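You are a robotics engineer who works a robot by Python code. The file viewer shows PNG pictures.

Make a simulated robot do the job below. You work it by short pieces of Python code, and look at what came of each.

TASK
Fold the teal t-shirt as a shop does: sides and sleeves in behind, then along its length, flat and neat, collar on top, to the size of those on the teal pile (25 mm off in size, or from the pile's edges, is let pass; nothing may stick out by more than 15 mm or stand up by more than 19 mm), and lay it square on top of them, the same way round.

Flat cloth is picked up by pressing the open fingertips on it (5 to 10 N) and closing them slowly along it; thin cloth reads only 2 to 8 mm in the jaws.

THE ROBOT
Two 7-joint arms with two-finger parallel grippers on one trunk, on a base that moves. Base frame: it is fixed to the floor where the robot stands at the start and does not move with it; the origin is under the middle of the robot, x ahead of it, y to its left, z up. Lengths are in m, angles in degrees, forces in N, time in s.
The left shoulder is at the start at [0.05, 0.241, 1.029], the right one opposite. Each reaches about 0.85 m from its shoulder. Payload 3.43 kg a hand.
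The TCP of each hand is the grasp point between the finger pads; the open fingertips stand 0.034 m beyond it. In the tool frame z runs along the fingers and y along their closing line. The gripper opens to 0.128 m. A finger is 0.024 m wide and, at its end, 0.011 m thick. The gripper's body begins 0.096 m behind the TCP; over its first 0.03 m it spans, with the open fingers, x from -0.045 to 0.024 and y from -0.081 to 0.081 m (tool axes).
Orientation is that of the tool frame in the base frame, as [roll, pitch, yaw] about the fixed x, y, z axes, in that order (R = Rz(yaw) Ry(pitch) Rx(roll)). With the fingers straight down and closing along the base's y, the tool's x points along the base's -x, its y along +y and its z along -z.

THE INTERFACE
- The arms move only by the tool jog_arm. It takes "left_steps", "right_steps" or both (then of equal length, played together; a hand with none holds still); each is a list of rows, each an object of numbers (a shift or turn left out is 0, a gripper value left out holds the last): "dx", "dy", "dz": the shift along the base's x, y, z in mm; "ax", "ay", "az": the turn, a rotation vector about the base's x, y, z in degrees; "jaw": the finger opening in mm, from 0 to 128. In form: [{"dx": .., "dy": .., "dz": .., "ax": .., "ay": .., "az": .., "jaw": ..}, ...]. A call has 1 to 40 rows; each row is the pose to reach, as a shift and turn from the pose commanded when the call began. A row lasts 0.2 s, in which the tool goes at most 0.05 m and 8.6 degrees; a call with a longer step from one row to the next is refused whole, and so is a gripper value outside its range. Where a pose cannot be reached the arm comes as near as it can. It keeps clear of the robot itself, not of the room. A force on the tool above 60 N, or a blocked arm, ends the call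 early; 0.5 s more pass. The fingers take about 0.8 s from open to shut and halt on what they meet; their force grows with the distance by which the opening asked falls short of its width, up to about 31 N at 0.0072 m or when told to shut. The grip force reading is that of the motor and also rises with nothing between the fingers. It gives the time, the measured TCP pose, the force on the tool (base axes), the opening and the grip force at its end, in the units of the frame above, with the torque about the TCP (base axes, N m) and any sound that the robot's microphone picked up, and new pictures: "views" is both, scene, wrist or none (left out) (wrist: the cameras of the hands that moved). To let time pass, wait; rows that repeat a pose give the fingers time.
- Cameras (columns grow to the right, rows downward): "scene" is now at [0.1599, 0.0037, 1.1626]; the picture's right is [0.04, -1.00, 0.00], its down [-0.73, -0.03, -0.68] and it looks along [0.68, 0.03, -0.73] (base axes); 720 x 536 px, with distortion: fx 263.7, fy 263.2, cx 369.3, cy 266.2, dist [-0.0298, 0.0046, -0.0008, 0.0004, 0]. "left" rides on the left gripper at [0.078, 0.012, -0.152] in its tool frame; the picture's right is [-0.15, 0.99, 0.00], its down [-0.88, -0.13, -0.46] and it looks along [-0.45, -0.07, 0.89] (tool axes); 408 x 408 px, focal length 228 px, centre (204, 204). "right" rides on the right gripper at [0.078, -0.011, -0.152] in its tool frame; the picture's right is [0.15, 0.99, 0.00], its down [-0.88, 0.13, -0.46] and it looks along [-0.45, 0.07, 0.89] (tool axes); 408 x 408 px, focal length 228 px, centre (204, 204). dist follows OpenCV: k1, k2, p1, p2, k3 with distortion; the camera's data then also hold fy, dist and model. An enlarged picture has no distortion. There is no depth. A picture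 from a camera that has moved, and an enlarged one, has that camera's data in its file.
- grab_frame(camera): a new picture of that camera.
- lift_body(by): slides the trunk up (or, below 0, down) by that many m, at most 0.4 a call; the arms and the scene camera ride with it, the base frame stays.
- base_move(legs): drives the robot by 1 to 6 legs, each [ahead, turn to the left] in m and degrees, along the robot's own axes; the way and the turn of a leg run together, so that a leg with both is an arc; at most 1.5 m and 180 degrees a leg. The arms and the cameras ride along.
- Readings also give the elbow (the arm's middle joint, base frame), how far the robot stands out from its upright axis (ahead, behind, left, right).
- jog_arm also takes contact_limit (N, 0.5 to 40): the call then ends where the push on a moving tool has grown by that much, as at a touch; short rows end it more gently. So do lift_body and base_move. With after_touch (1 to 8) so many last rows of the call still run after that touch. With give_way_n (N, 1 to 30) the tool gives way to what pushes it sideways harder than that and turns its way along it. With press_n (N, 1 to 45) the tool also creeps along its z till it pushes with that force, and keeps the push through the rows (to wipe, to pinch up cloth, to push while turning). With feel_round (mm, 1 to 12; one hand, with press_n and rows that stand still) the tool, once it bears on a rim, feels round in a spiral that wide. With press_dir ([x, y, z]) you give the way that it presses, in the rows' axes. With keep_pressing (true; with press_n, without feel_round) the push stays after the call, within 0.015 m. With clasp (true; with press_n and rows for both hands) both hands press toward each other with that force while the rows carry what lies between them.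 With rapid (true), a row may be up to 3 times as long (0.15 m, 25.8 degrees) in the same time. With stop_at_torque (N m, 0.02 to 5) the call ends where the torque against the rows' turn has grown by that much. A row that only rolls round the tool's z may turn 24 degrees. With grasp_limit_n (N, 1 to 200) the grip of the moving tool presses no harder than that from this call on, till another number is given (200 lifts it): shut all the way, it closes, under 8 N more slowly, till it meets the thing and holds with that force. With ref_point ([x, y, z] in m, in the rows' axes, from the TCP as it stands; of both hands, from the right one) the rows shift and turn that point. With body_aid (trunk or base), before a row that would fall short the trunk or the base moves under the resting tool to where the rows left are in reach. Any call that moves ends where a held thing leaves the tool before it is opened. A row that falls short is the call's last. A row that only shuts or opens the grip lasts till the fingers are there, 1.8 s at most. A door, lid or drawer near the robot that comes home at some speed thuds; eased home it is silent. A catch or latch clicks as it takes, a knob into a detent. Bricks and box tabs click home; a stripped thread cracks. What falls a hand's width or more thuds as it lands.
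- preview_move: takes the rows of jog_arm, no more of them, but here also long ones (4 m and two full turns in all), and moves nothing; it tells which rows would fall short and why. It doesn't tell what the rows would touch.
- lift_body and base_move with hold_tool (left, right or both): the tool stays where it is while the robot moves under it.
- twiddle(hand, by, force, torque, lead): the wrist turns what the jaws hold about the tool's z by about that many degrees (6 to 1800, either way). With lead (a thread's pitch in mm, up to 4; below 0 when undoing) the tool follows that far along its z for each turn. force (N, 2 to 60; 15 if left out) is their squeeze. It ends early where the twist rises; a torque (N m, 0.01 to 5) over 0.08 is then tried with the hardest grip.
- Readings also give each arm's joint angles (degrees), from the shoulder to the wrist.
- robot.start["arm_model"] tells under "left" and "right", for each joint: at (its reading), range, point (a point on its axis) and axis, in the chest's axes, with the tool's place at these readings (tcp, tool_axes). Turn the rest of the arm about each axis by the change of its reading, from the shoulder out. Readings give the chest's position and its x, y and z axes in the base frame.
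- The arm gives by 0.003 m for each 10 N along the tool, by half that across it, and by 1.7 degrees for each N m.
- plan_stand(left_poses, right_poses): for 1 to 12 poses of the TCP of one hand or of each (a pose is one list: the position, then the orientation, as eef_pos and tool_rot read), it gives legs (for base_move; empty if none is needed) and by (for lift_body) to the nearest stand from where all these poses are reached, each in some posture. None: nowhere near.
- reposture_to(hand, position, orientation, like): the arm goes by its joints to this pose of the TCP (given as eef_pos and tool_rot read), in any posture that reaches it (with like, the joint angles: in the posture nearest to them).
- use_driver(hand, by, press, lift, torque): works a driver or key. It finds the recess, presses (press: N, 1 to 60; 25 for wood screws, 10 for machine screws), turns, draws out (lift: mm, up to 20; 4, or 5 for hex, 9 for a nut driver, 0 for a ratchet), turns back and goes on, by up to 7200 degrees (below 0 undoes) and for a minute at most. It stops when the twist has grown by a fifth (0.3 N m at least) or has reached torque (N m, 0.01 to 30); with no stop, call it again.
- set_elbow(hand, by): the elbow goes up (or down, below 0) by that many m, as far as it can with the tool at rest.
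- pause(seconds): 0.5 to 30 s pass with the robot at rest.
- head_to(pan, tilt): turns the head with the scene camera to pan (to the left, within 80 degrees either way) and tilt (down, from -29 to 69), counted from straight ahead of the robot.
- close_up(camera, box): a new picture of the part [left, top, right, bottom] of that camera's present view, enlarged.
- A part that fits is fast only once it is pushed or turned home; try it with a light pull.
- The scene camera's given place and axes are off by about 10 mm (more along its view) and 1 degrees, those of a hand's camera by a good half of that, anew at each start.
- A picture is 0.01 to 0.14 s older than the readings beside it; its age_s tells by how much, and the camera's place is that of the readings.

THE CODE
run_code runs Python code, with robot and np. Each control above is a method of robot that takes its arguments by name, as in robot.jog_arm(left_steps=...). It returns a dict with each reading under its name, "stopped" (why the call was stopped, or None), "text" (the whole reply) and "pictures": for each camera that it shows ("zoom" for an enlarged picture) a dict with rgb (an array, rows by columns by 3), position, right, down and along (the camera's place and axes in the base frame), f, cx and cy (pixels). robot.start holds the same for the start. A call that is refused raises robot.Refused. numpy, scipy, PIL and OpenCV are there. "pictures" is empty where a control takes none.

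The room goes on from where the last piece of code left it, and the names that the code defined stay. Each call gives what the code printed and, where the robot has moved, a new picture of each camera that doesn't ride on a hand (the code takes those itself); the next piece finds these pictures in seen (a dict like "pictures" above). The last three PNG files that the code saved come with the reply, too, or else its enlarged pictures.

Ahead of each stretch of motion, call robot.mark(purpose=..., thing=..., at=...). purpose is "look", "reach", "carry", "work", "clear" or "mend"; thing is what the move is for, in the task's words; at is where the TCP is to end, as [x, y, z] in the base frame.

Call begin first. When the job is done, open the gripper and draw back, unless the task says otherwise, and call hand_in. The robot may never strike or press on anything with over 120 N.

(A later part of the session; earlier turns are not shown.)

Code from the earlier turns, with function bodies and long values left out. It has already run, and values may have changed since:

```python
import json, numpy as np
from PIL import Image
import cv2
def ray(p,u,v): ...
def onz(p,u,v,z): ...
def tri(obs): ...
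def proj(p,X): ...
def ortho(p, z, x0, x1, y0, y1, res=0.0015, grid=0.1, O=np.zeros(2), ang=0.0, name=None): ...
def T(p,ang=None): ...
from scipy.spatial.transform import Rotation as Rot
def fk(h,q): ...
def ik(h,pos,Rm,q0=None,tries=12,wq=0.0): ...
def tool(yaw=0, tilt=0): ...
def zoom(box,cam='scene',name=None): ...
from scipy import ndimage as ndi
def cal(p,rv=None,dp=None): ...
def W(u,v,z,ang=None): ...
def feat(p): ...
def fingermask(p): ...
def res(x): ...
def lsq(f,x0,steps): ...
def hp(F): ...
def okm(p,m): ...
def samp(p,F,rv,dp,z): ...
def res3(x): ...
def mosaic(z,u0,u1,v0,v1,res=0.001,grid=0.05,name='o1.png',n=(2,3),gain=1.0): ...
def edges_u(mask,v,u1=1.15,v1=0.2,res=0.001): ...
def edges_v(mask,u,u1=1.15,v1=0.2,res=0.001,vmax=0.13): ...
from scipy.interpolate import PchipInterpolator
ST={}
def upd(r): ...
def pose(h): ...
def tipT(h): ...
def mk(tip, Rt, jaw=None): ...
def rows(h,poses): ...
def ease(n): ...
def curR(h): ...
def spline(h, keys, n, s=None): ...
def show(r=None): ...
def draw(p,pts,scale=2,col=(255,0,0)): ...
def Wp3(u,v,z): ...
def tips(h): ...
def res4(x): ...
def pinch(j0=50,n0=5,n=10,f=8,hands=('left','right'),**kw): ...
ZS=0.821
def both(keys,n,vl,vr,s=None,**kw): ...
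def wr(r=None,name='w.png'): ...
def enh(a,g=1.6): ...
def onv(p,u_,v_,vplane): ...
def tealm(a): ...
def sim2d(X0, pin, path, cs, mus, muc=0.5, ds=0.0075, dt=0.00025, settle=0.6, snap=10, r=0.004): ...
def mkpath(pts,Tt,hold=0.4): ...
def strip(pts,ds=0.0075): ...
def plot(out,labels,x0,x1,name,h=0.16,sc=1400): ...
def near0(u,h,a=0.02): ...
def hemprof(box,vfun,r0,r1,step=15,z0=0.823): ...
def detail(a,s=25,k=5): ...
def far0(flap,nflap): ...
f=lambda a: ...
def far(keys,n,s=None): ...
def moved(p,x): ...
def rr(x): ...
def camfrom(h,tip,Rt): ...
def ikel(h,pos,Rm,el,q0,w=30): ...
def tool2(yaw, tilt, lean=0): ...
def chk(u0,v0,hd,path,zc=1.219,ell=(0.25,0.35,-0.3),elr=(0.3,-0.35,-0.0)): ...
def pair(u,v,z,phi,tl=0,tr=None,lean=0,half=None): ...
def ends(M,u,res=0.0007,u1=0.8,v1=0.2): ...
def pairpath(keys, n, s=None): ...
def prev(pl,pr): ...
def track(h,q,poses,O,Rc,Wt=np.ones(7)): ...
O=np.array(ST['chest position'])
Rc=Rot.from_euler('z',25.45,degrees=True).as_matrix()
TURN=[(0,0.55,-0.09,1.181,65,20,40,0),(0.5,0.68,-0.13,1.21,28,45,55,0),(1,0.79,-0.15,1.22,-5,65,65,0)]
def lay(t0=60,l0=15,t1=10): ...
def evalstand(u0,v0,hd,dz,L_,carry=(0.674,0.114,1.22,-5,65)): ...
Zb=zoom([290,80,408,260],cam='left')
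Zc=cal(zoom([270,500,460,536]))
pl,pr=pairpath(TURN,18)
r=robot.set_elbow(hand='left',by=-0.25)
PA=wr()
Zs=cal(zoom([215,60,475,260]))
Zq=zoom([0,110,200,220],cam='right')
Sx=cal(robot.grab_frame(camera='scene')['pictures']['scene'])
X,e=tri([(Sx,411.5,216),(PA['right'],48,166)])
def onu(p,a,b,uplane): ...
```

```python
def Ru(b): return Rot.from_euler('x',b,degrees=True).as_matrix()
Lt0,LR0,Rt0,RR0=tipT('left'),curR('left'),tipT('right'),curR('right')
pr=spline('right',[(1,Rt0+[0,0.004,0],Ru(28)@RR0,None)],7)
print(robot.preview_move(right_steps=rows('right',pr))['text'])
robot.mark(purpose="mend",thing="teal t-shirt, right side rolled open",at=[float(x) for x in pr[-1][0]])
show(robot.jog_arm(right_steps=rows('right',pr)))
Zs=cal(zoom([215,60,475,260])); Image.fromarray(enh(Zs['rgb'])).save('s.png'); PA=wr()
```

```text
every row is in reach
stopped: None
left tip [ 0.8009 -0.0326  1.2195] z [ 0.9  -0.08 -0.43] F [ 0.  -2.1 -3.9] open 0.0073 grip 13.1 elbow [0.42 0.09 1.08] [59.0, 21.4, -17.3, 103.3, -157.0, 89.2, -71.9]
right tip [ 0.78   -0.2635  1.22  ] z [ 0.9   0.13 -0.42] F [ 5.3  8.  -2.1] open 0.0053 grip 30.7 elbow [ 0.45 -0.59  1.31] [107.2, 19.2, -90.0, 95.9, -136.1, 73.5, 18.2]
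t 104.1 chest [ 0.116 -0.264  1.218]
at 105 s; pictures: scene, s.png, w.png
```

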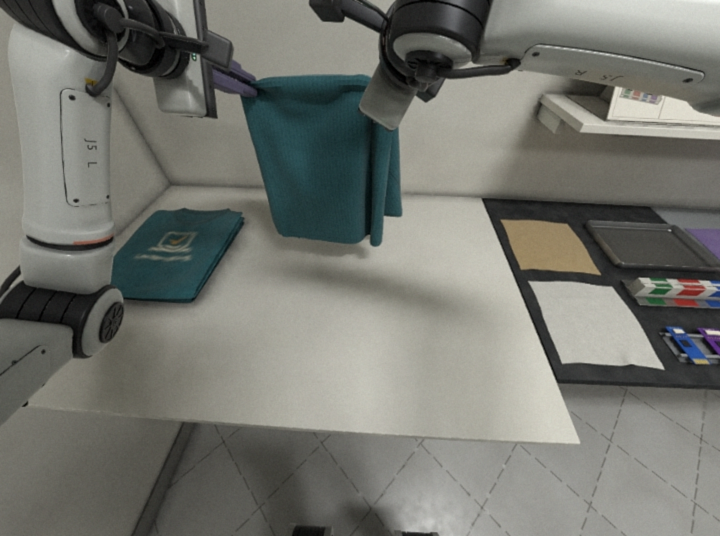

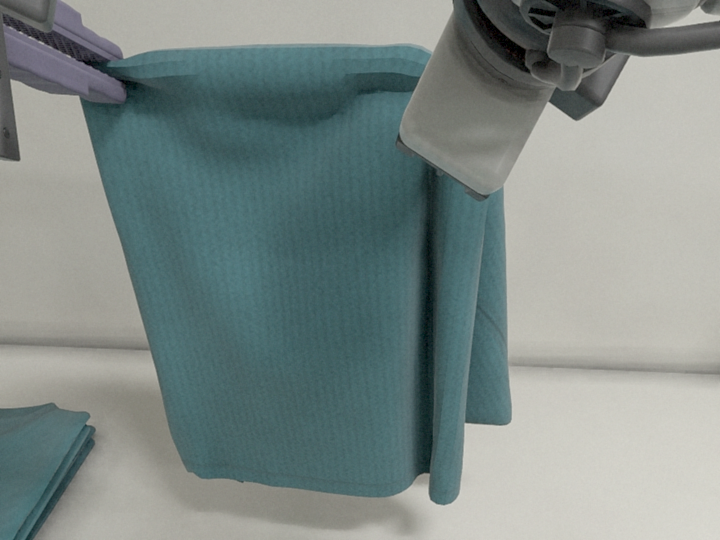

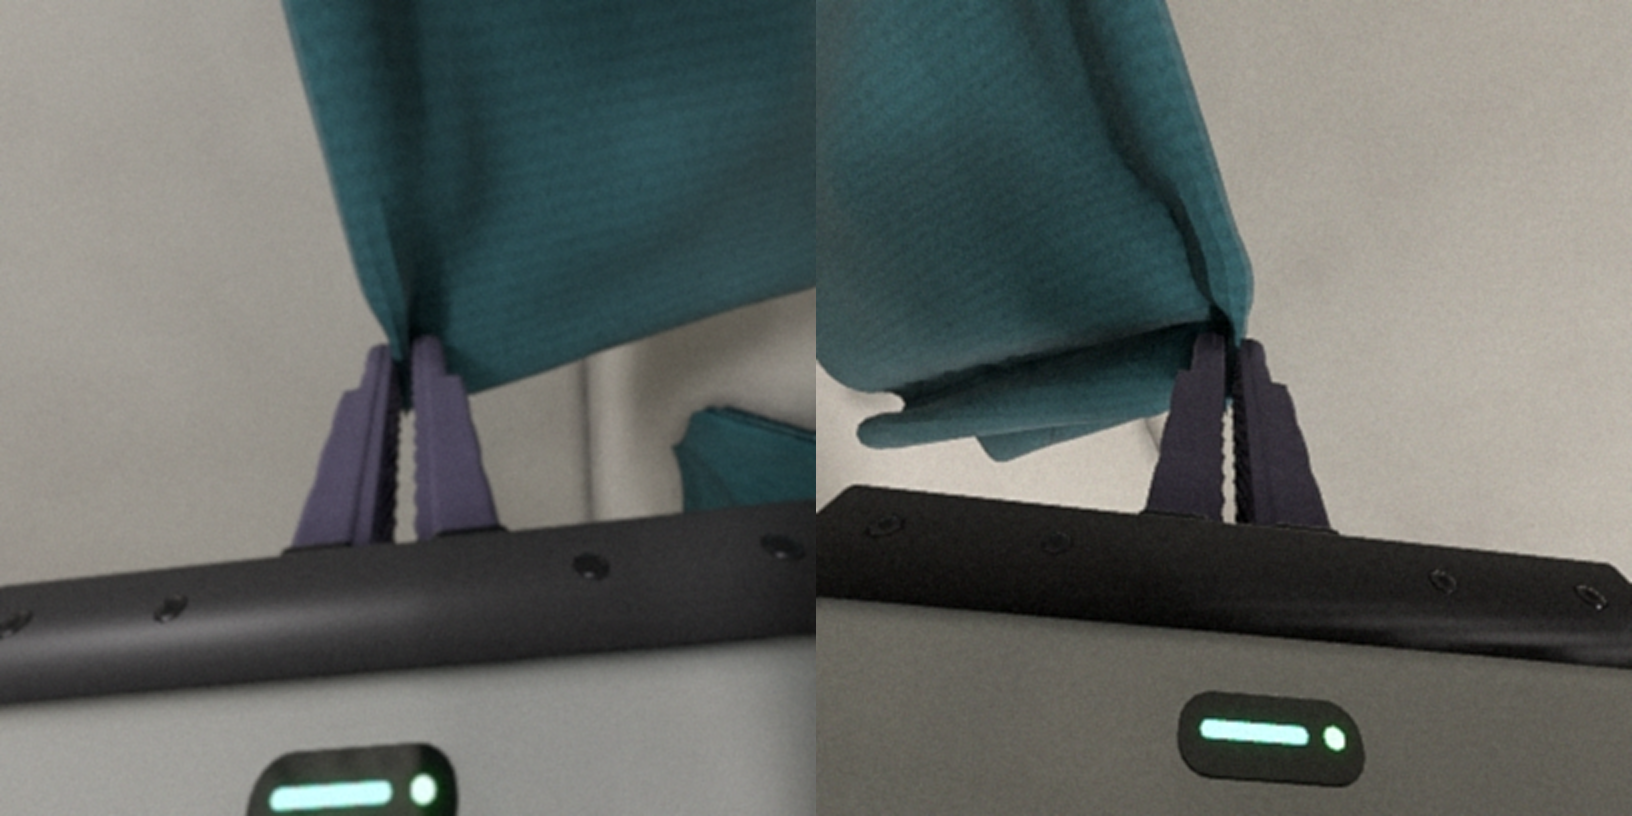

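```python
pr=spline('right',[(1,Rt0+[0,-0.001,0],Ru(6)@RR0,None)],6)
robot.mark(purpose="mend",thing="teal t-shirt, right side rolled open",at=[float(x) for x in pr[-1][0]])
show(robot.jog_arm(right_steps=rows('right',pr)))
Zs=cal(zoom([215,60,475,260])); Image.fromarray(enh(Zs['rgb'])).save('s.png'); PA=wr()
Zz=zoom([380,150,430,225]); Image.fromarray(enh(Zz['rgb'],1.8)).save('s2.png')
```

```text
stopped: None
left tip [ 0.801  -0.0327  1.2194] z [ 0.9  -0.08 -0.43] F [ 0.3 -2.2 -4.5] open 0.0073 grip 13.4 elbow [0.42 0.09 1.08] [59.0, 21.4, -17.3, 103.3, -157.0, 89.3, -71.9]
right tip [ 0.7794 -0.2679  1.2196] z [ 0.9  -0.03 -0.43] F [ 4.9  8.7 -1.4] open 0.0053 grip 30.7 elbow [ 0.45 -0.55  1.33] [112.3, 12.1, -95.6, 90.7, -132.6, 80.4, 2.8]
t 106.2 chest [ 0.117 -0.264  1.218]
at 107 s; pictures: scene, s.png, w.png, s2.png
```

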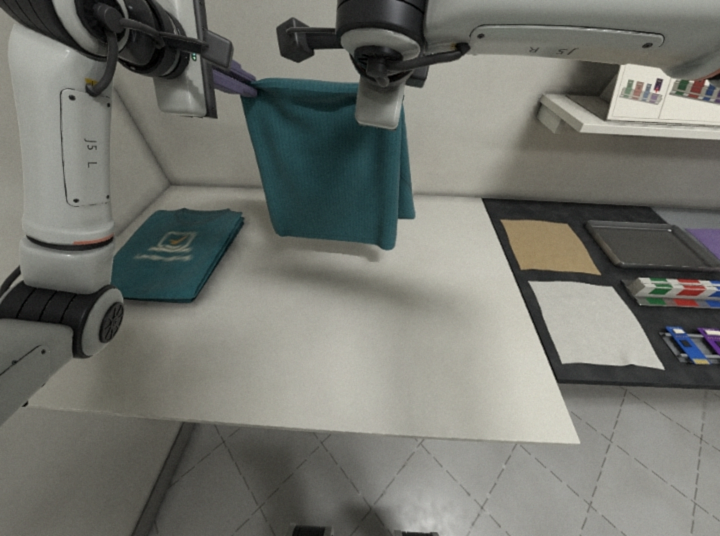

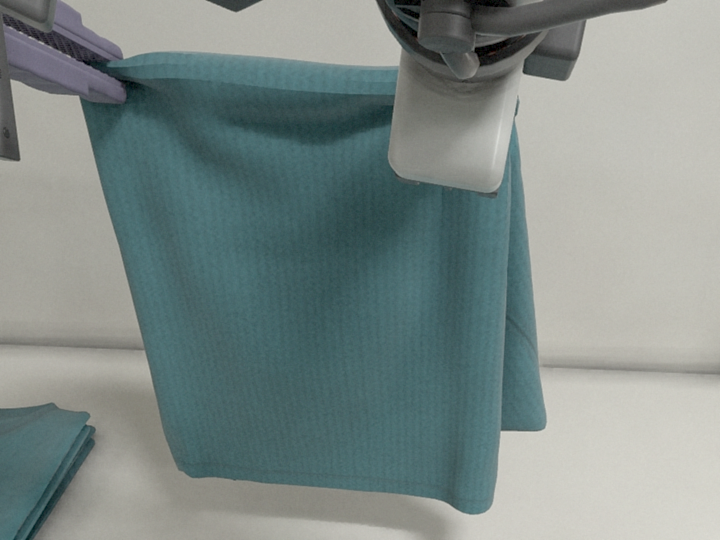

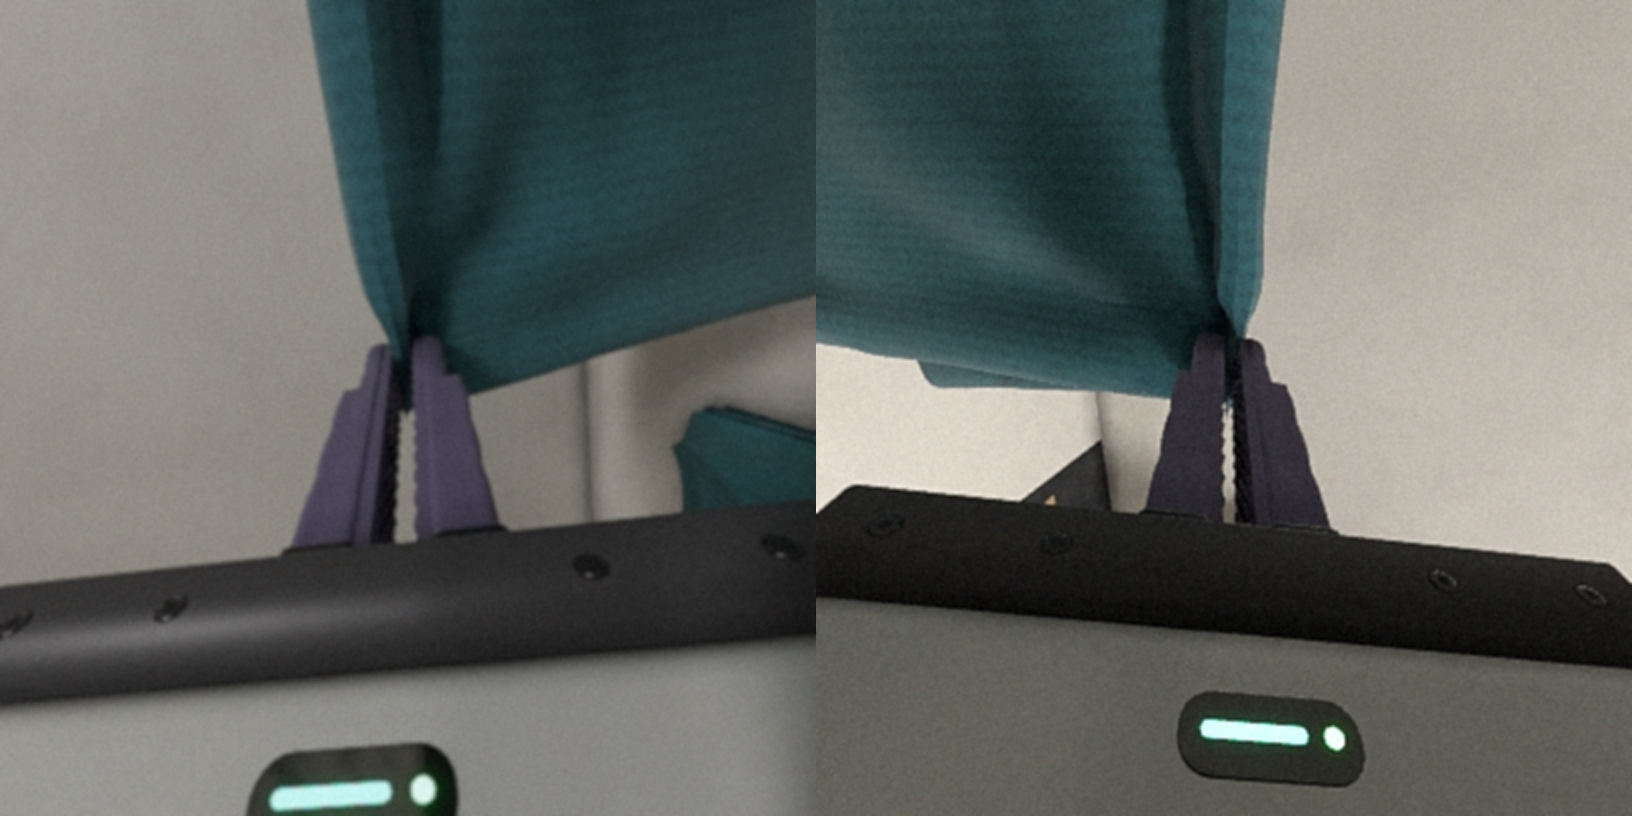

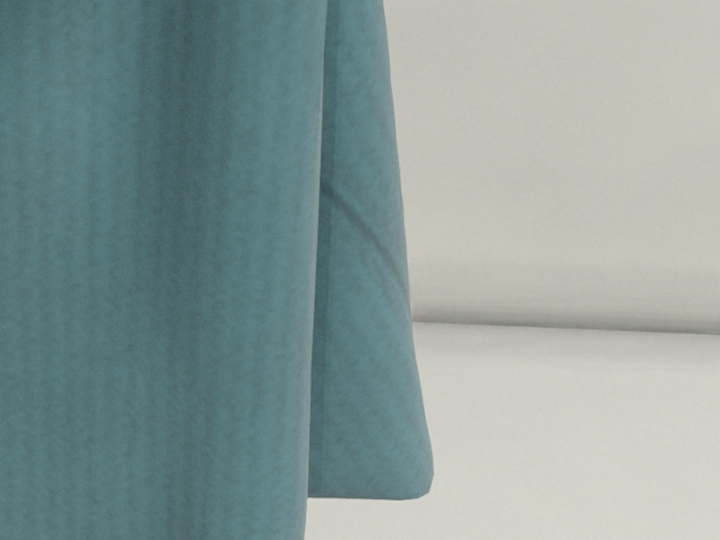

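```python
LRn,RRn=pair(0,0,0,-5,65,65)[0][1],pair(0,0,0,-5,65,65)[1][1]
nrm=Rot.from_euler('z',-5,degrees=True).apply([1,0,0]); lat=Rot.from_euler('z',-5,degrees=True).apply([0,1,0])
def tilted(al,lpos,eL=0,eR=0):
    Ra=Rot.from_rotvec(-np.radians(al)*nrm).as_matrix()
    return (np.array(lpos),Rot.from_rotvec(-np.radians(al+eL)*nrm).as_matrix()@LRn),(np.array(lpos)-0.236*(Ra@lat),Rot.from_rotvec(-np.radians(al+eR)*nrm).as_matrix()@RRn)
def gotilt(als,lposs,n,**kw):
    pl=[];pr=[]
    for t in ease(n):
        (a,A),(b,B)=tilted(als[0]+(als[1]-als[0])*t,np.array(lposs[0])+(np.array(lposs[1])-np.array(lposs[0]))*t,**kw); pl.append(mk(a,A)); pr.append(mk(b,B))
    return pl,pr
pl,pr=gotilt((0,24),([0.801,-0.0327,1.2194],[0.80,-0.033,1.18]),10)
if prev(pl,pr):
    robot.mark(purpose="mend",thing="teal t-shirt, right side rolled open",at=[float(x) for x in pr[-1][0]])
    show(robot.jog_arm(left_steps=rows('left',pl),right_steps=rows('right',pr)))
    Zs=cal(zoom([205,30,505,265])); Image.fromarray(enh(Zs['rgb'])).save('s.png'); PA=wr()
```

```text
every row is in reach
max step 0.008 3.0
stopped: None
left tip [ 0.7998 -0.0326  1.1805] z [ 0.89 -0.26 -0.39] F [ 0.2  0.1 -4.8] open 0.0073 grip 13.2 elbow [0.39 0.11 1.05] [49.1, 25.6, -11.0, 104.4, -144.5, 77.7, -56.8]
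right tip [ 0.7811 -0.2473  1.2763] z [ 0.89 -0.25 -0.38] F [ 0.6  9.4 -2.9] open 0.0049 grip 30.4 elbow [ 0.43 -0.46  1.37] [120.6, -4.1, -100.4, 71.2, -125.0, 88.1, -25.9]
t 109.3 chest [ 0.117 -0.264  1.219]
at 110 s; pictures: scene, s.png, w.png
```

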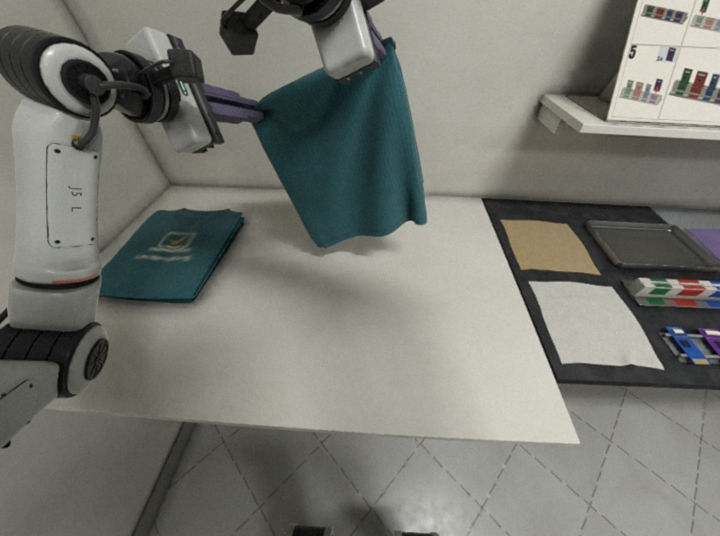

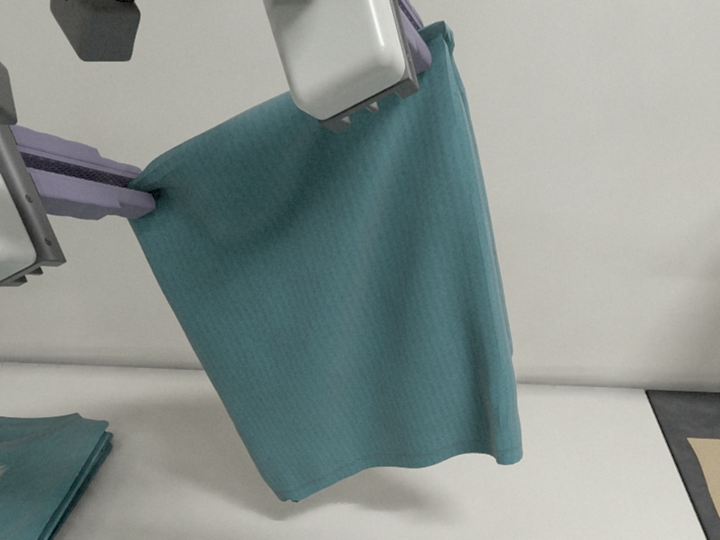

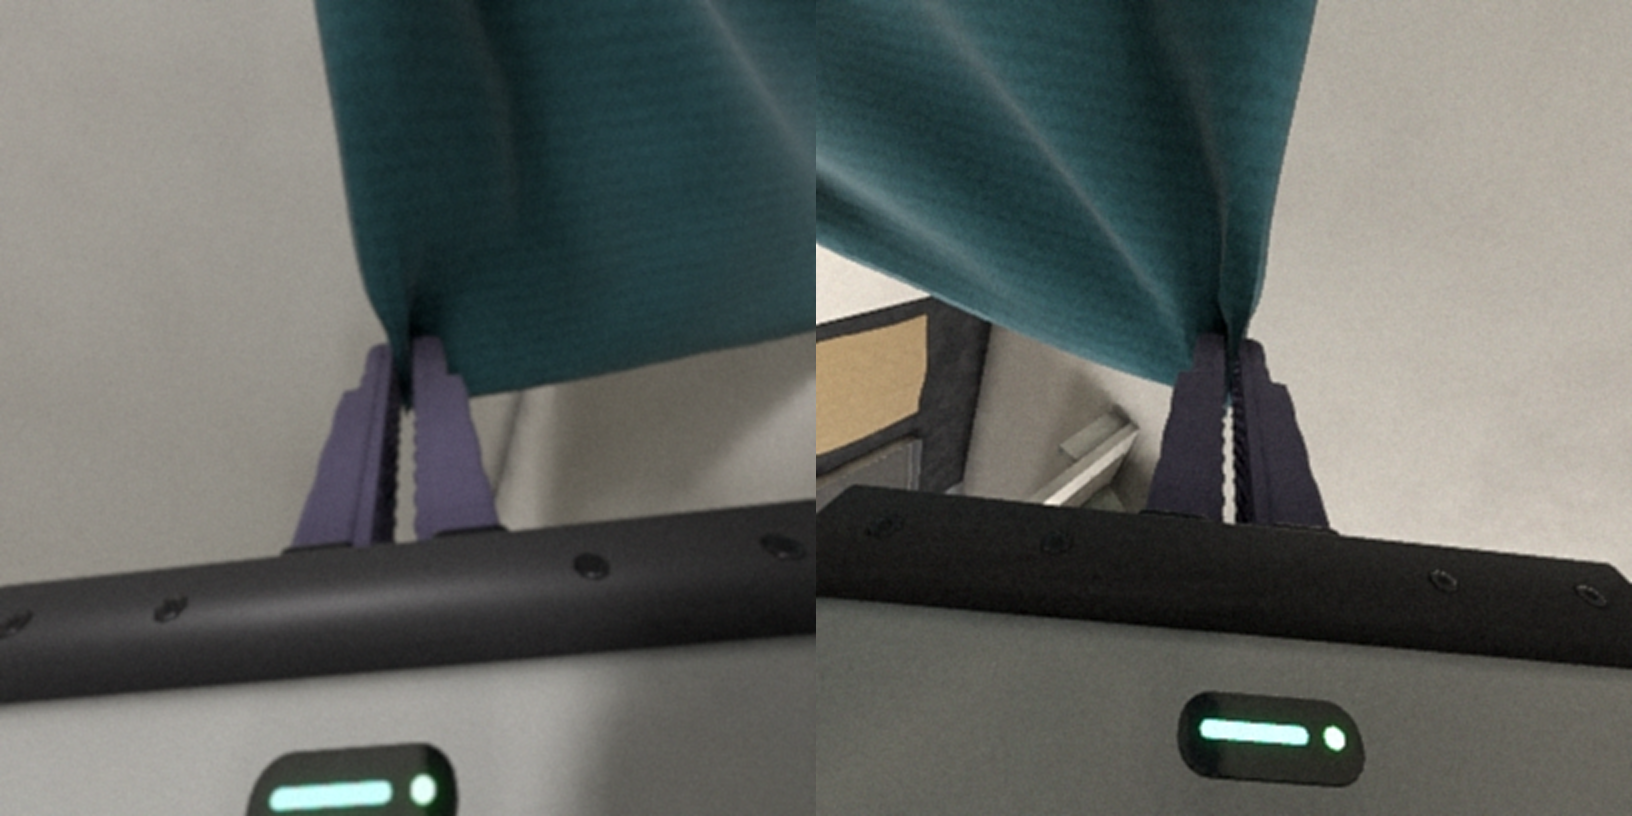

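```python
def ondist(p,a,b,C,D):
    o,d=ray(p,a,b); o=T(o); d=T(d); B_=(o-C)@d; c_=(o-C)@(o-C)-D*D; q=B_*B_-c_
    return [(o+d*(-B_+s_*np.sqrt(q))).round(3) for s_ in(-1,1)] if q>0 else ('min dist',np.sqrt(c_+D*D-B_*B_).round(3),(o-d*B_).round(3))
C=tipT('right')
for D in(0.29,0.30,0.31): print(D,ondist(Zs,513,355,C,D))
for D in(0.315,0.325): print('hem',D,ondist(Zs,521,460,C,D))
Zz=zoom([385,110,445,230]); Image.fromarray(enh(Zz['rgb'],1.8)).save('s2.png')
Zy=zoom([290,215,360,265]); Image.fromarray(enh(Zy['rgb'],1.8)).save('s.png')
```

```text
0.29 [array([ 0.501, -0.297,  1.223]), array([ 0.856, -0.362,  1.021])]
0.3 [array([ 0.489, -0.295,  1.23 ]), array([ 0.868, -0.364,  1.014])]
0.31 [array([ 0.477, -0.293,  1.236]), array([ 0.879, -0.366,  1.007])]
hem 0.315 [array([ 0.486, -0.306,  1.182]), array([ 0.723, -0.363,  0.989])]
hem 0.325 [array([ 0.471, -0.303,  1.195]), array([ 0.738, -0.367,  0.977])]
at 111 s; pictures: s2.png, s.png
```

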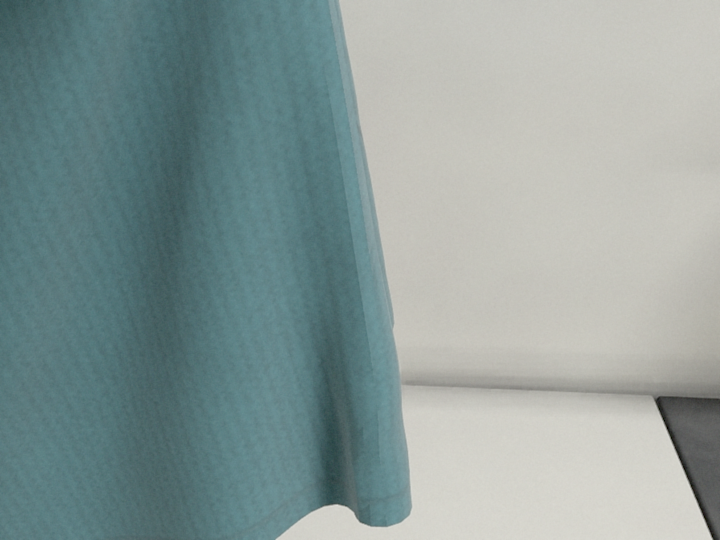

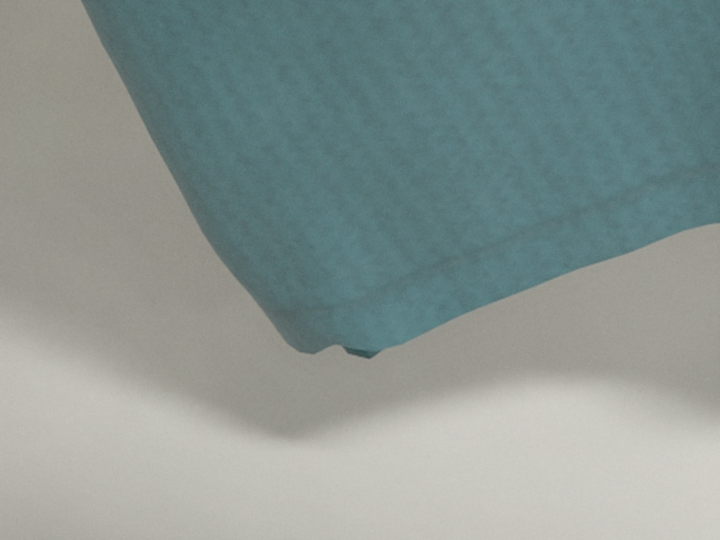

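```python
def gen(fn,n,s=None):
    pl=[];pr=[]
    for t in (ease(n) if s is None else s):
        (a,A),(b,B)=fn(min(t,1)); pl.append(mk(a,A)); pr.append(mk(b,B))
    return pl,pr
def pairA(u,v,z,phi,tl,tr,lean,al):
    (a,A),(b,B)=pair(u,v,z,phi,tl,tr,lean); c=(a+b)/2
    Ra=Rot.from_rotvec(-np.radians(al)*Rot.from_euler('z',phi,degrees=True).apply([1,0,0])).as_matrix()
    return (c+Ra@(a-c),Ra@A),(c+Ra@(b-c),Ra@B)
def keyed(K):
    K=np.array(K,float); pc=PchipInterpolator(K[:,0],K[:,1:]); return lambda t:pairA(*pc(t))
c=(tipT('left')+tipT('right'))/2
K=[(0,*c,-5,65,65,0,24),(0.2,0.79,-0.125,ZS+0.355,-2,55,55,0,0),(0.27,0.775,-0.12,ZS+0.322,0,50,50,0,0),(0.38,0.71,-0.115,ZS+0.285,0,40,40,0,0),(0.65,0.575,-0.115,ZS+0.165,0,20,20,0,0),(0.88,0.45,-0.115,ZS+0.06,0,4,4,0,0),(1,0.405,-0.115,ZS+0.016,0,0,0,0,0)]
pl,pr=gen(keyed(K),34); prev(pl,pr)
for h,ps in(('left',pl),('right',pr)):
    o=track(h,ST[h+'_joint angles'],ps,O,Rc); print(h,[ (x[1].round(2),x[0].round(0)) for x in o[15::9]],max(x[2] for x in o))
```

```text
every row is in reach
max step 0.025 3.8
left [(array([0.38, 0.15, 1.08]), array([  52.,   35.,  -22.,  115., -137.,  114.,  -55.])), (array([0.29, 0.21, 1.05]), array([  31.,   49.,  -26.,  130., -120.,  113.,  -39.])), (array([0.22, 0.23, 1.04]), array([  11.,   55.,  -28.,  136., -124.,  105.,  -37.]))] 1.0189493192818561e-06
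right [(array([ 0.47, -0.53,  1.3 ]), array([ 104.,    9.,  -92.,   93., -109.,   86.,   -5.])), (array([ 0.48, -0.53,  1.22]), array([  90.,    9.,  -96.,  107., -101.,   86.,    9.])), (array([ 0.47, -0.52,  1.16]), array([  80.,    7., -103.,  111., -105.,   81.,   17.]))] 1.0328170043747315e-06
at 111 s; pictures: scene
```

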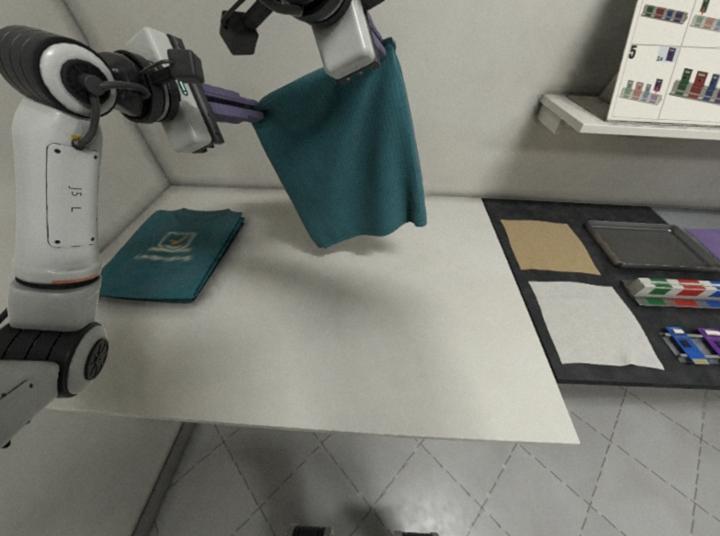

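```python
robot.mark(purpose="mend",thing="teal t-shirt, lay down to refold the right side",at=[float(x) for x in pl[-1][0]])
show(robot.jog_arm(left_steps=rows('left',pl),right_steps=rows('right',pr)))
PA=wr(); M7=mosaic(0.832,0.35,0.85,-0.42,0.12,gain=1.4,res=0.0006,n=(2,2))
```

```text
stopped: None
left tip [0.4052 0.0024 0.8372] z [ 0.01 -0.   -1.  ] F [ 4.1 -1.   1.1] open 0.0066 grip 11.4 elbow [0.24 0.26 1.11] [32.7, 67.2, -54.2, 136.2, -117.1, 91.0, -28.7]
right tip [ 0.4046 -0.233   0.8384] z [-0.  0. -1.] F [3.7 9.2 4.2] open 0.0046 grip 31.2 elbow [ 0.47 -0.52  1.16] [80.2, 7.2, -102.7, 111.5, -104.2, 80.6, 16.8]
t 118.4 chest [ 0.116 -0.264  1.218]
at 119 s; pictures: scene, w.png, o1.png
```

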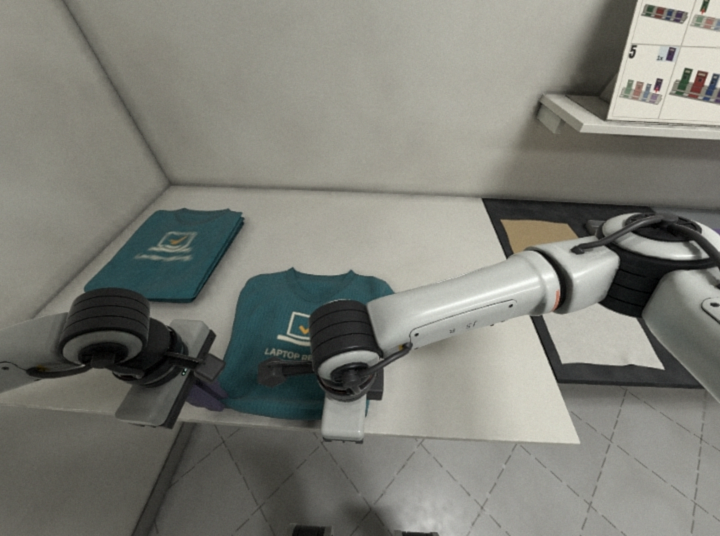

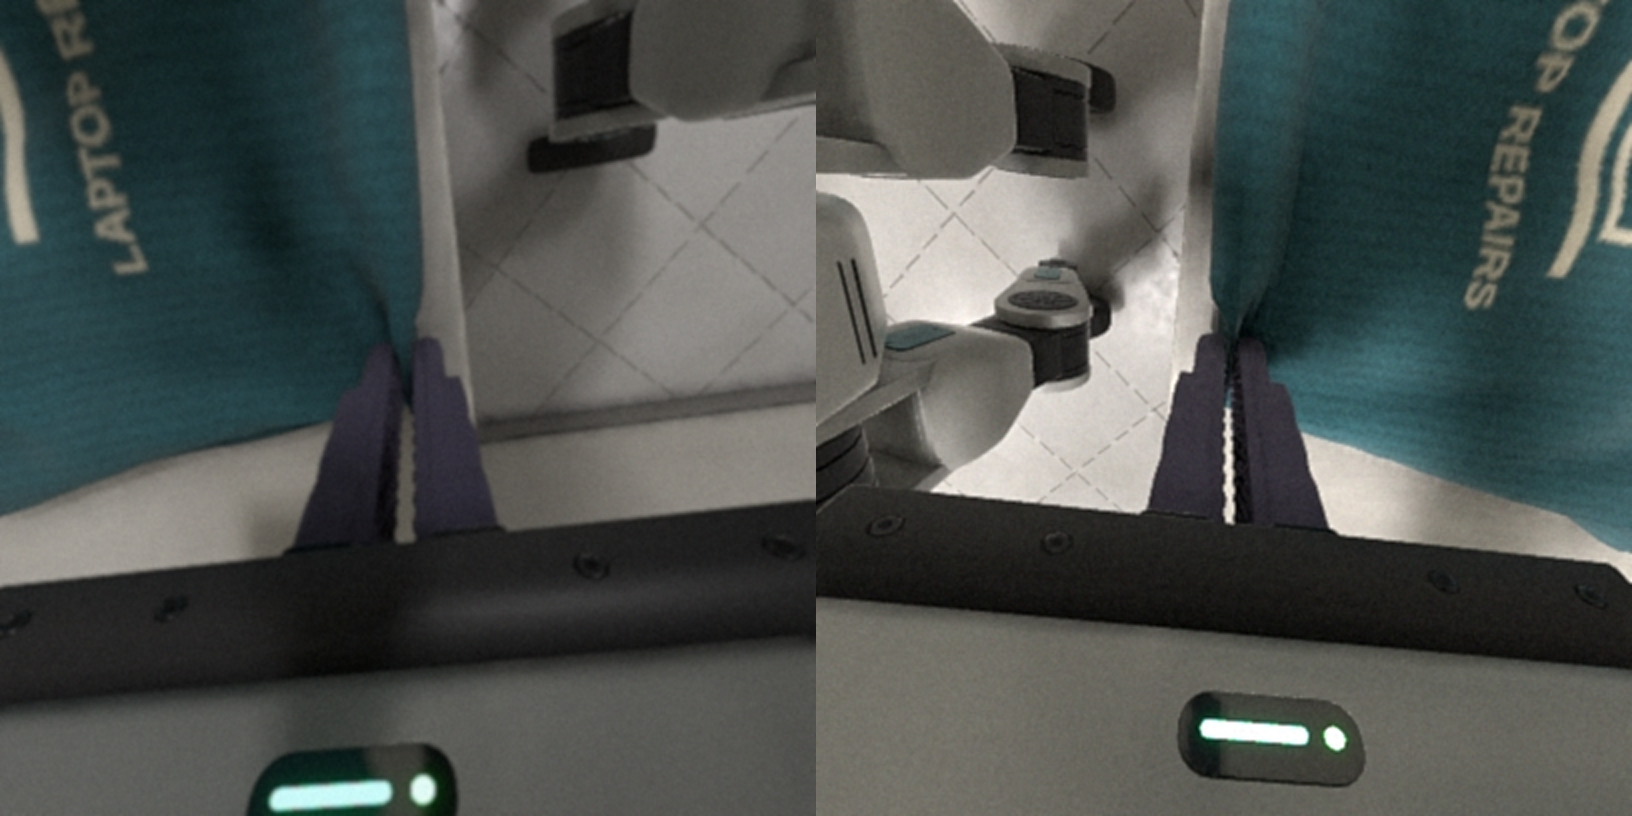

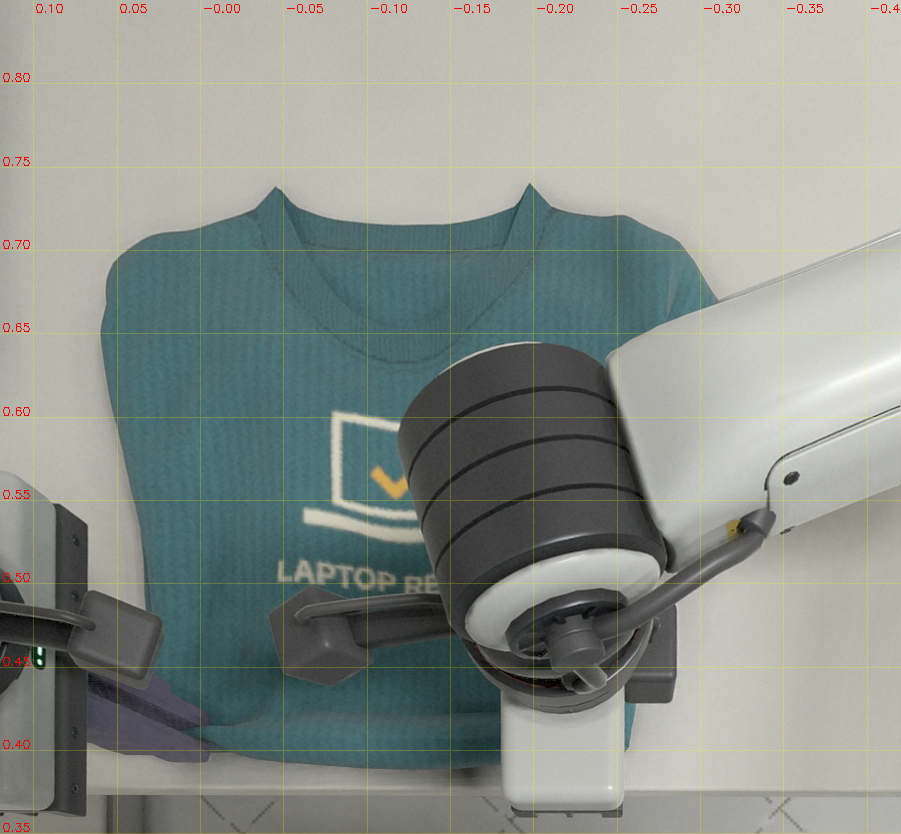

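```python
robot.mark(purpose="mend",thing="teal t-shirt, let go to regrip at the shoulder",at=[float(x) for x in mk([0.56,-0.42,ZS+0.11],tool(-40))[0]])
show(robot.jog_arm(left_steps=[dict(jaw=20)],right_steps=[dict(jaw=20)]))
pl=spline('left',[(0.25,[0.40,0.003,ZS+0.045],tool(90),30),(0.5,[0.42,0.02,ZS+0.09],tool(85),40),(1,[0.56,0.06,ZS+0.13],tool(55),45)],10)
pr=spline('right',[(0.22,[0.40,-0.233,ZS+0.045],tool(-90),30),(0.42,[0.42,-0.26,ZS+0.09],tool(-85),40),(1,[0.56,-0.44,ZS+0.11],tool(-50),45)],10)
if prev(pl,pr):
    show(robot.jog_arm(left_steps=rows('left',pl),right_steps=rows('right',pr)))
    PA=wr(); M7=mosaic(0.832,0.35,0.85,-0.42,0.12,gain=1.4,res=0.0006,n=(2,2))
    Z=zoom([200,245,440,425]); Image.fromarray(enh(Z['rgb'])).save('s.png')
```

```text
stopped: None
left tip [0.4045 0.0023 0.8364] z [ 0.01 -0.   -1.  ] F [ 2.2 -1.   0. ] open 0.0199 grip 0.1 elbow [0.24 0.26 1.11] [32.6, 67.2, -54.3, 136.2, -117.2, 90.9, -28.7]
right tip [ 0.4042 -0.2331  0.8374] z [-0.  0. -1.] F [2.4 8.7 2.4] open 0.0196 grip 0.0 elbow [ 0.47 -0.52  1.16] [80.1, 7.2, -102.8, 111.5, -104.3, 80.5, 16.8]
t 119.5 chest [ 0.116 -0.264  1.218]
every row is in reach
max step 0.047 7.5
stopped: None
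left tip [0.5601 0.0604 0.9514] z [-0.  0. -1.] F [ 2.8  1.9 -0.6] open 0.0448 grip 0.1 elbow [0.33 0.23 1.14] [62.3, 57.6, -53.5, 104.6, -101.4, 105.7, -84.4]
right tip [ 0.5606 -0.4407  0.9313] z [-0.  0. -1.] F [2.7 7.  1. ] open 0.0448 grip 0.1 elbow [ 0.41 -0.7   1.22] [90.5, 43.0, -93.8, 106.1, -90.5, 86.7, -66.7]
t 122.7 chest [ 0.116 -0.264  1.218]
at 123 s; pictures: scene, w.png, o1.png, s.png
```

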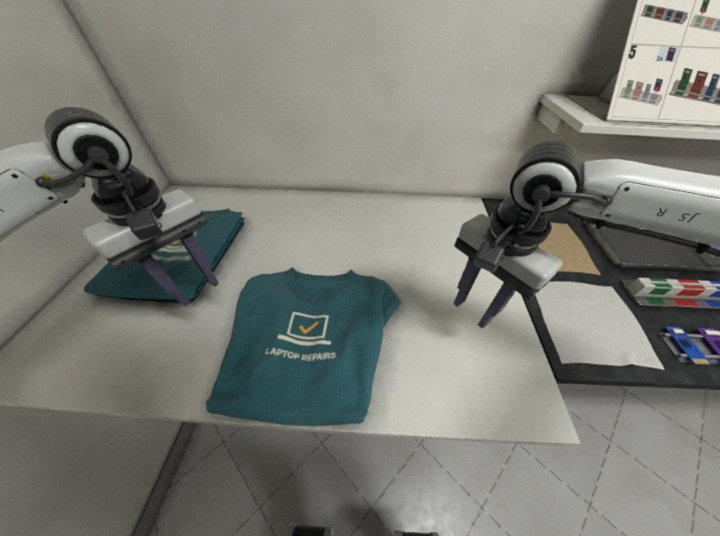

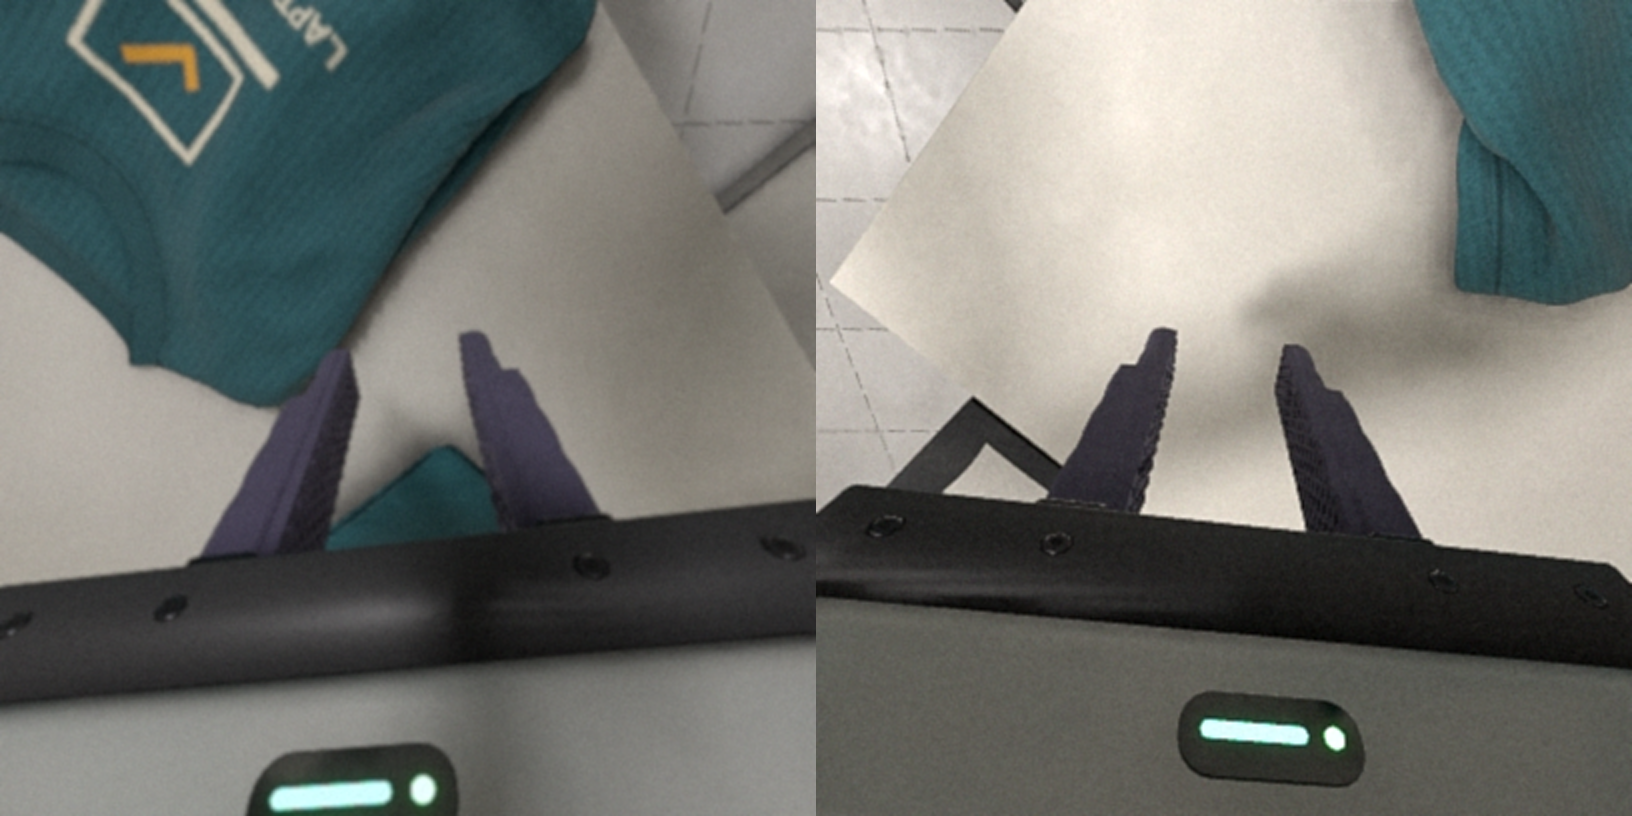

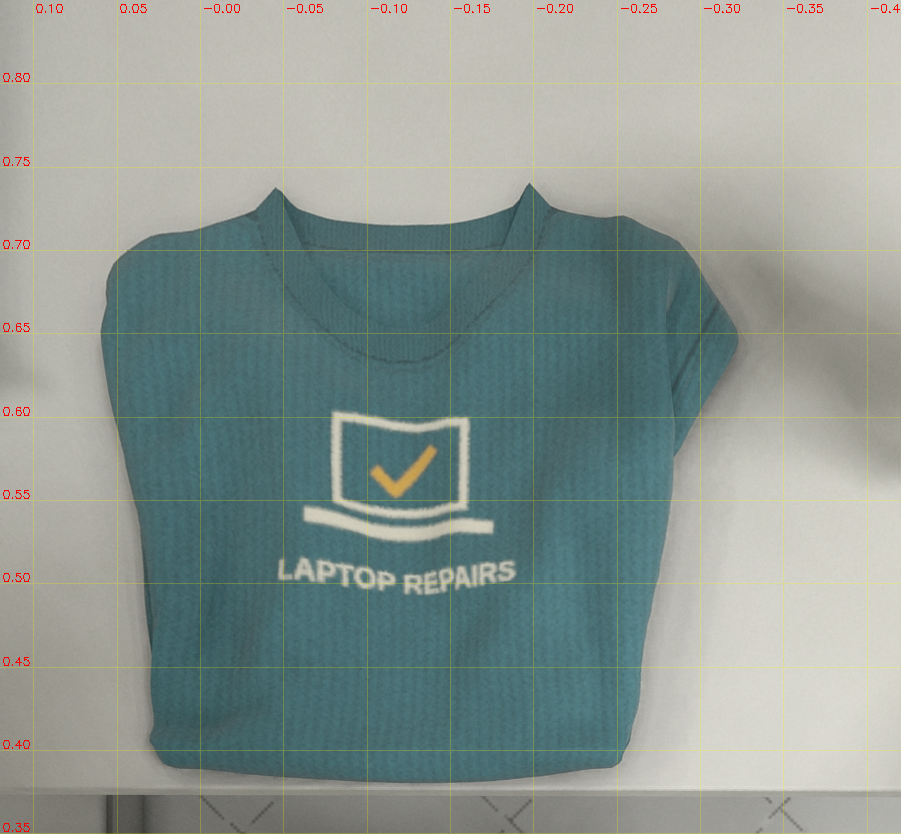

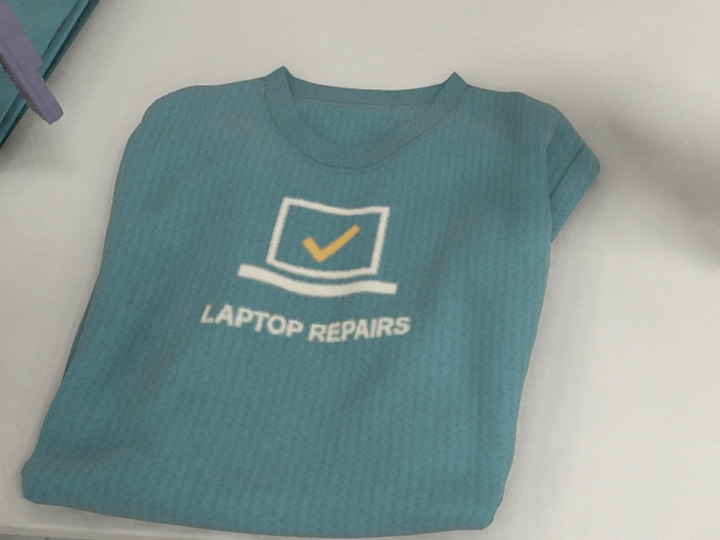

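```python
def tiles(cam,boxes):
    return [cal(zoom(b)) if cam=='scene' else zoom(b,cam=cam) for b in boxes]
def sampT(ps,U,V,z):
    Wq=W(U,V,z); out=np.full(U.shape,np.nan); best=np.full(U.shape,-1.0)
    for p in ps:
        uv=proj(p,Wq).astype(np.float32); H,Wd=p['rgb'].shape[:2]
        mg=np.minimum(np.minimum(uv[...,0],Wd-1-uv[...,0]),np.minimum(uv[...,1],H-1-uv[...,1]))
        if 'g' not in p: p['g']=ndi.gaussian_filter(np.log(p['rgb'].astype(np.float32).mean(-1)+10),0.8)
        s_=cv2.remap(p['g'],uv[...,0],uv[...,1],cv2.INTER_LINEAR); k=(mg>best)&(mg>1); out[k]=s_[k]; best[k]=mg[k]
    return out
def sweep(A,B,u0,u1,v0,v1,zs,res=0.0006,win=14):
    V,U=np.meshgrid(np.arange(v1,v0,-res),np.arange(u1,u0,-res)); C=[]
    for z in zs:
        a=sampT(A,U,V,z); b=sampT(B,U,V,z); ok=np.isfinite(a)&np.isfinite(b); a=np.nan_to_num(a,nan=4.).astype(np.float32); b=np.nan_to_num(b,nan=4.).astype(np.float32)
        G=lambda x,s:cv2.GaussianBlur(x,(0,0),s)
        a=G(a,1.2)-G(a,6); b=G(b,1.2)-G(b,6); a=np.clip(a,-.05,.05); b=np.clip(b,-.05,.05)
        C.append(np.where(ok,G(a*b,win)/np.sqrt(G(a*a,win)*G(b*b,win)+1e-12),0))
    C=np.array(C); return np.array(zs)[C.argmax(0)],C.max(0),U,V
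def hplot(Hm,Q,U,V,name,z0=0.819,z1=0.869,q=0.3):
    im=cv2.applyColorMap(np.clip((Hm-z0)/(z1-z0)*255,0,255).astype(np.uint8),cv2.COLORMAP_JET)[...,::-1].copy(); im[Q<q]=60
    for r_ in range(25,im.shape[0],50):
        for c_ in range(25,im.shape[1],50):
            if Q[r_,c_]>=q: cv2.putText(im,f'{(Hm[r_,c_]-z0)*1000:.0f}',(c_-8,r_+4),0,0.45,(0,0,0),1)
    Image.fromarray(im).save(name)
TS=tiles('scene',[(x,y,x+120,y+90) for x in(200,300) for y in(258,342)])
TL=tiles('left',[(x,y,x+120,y+120) for x in(0,100,200) for y in(0,100)])
TR=tiles('right',[(288,0,408,120),(288,60,408,180)])
Hm,Q,U,V=sweep(TS,TL+TR,0.37,0.75,-0.33,0.08,np.arange(0.815,0.875,0.001)); hplot(Hm,Q,U,V,'d.png'); print(np.percentile(Q,[25,50,75,90]))
```

```text
[0.         0.26434357 0.54847054 0.74280718]
at 123 s; pictures: d.png
```

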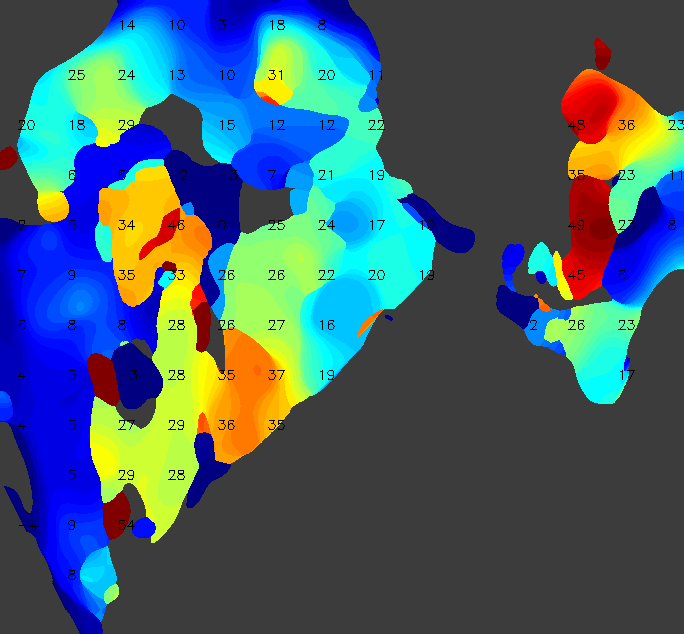

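```python
raw=mosaic(0.83,0.33,1.13,-0.66,0.54,res=0.001,gain=1.4,n=(2,3))
p=robot.grab_frame(camera='scene')['pictures']['scene']; Image.fromarray(p['rgb']).save('s.png')
P=wr()
show()
```

```text
left tip [0.5601 0.0604 0.9514] z [-0.  0. -1.] F [ 2.8  1.9 -0.6] open 0.0448 grip 0.1 elbow [0.33 0.23 1.14] [62.3, 57.6, -53.5, 104.6, -101.4, 105.7, -84.4]
right tip [ 0.5606 -0.4407  0.9313] z [-0.  0. -1.] F [2.7 7.  1. ] open 0.0448 grip 0.1 elbow [ 0.41 -0.7   1.22] [90.5, 43.0, -93.8, 106.1, -90.5, 86.7, -66.7]
t 122.7 chest [ 0.116 -0.264  1.218]
at 123 s; pictures: o1.png, s.png, w.png
```

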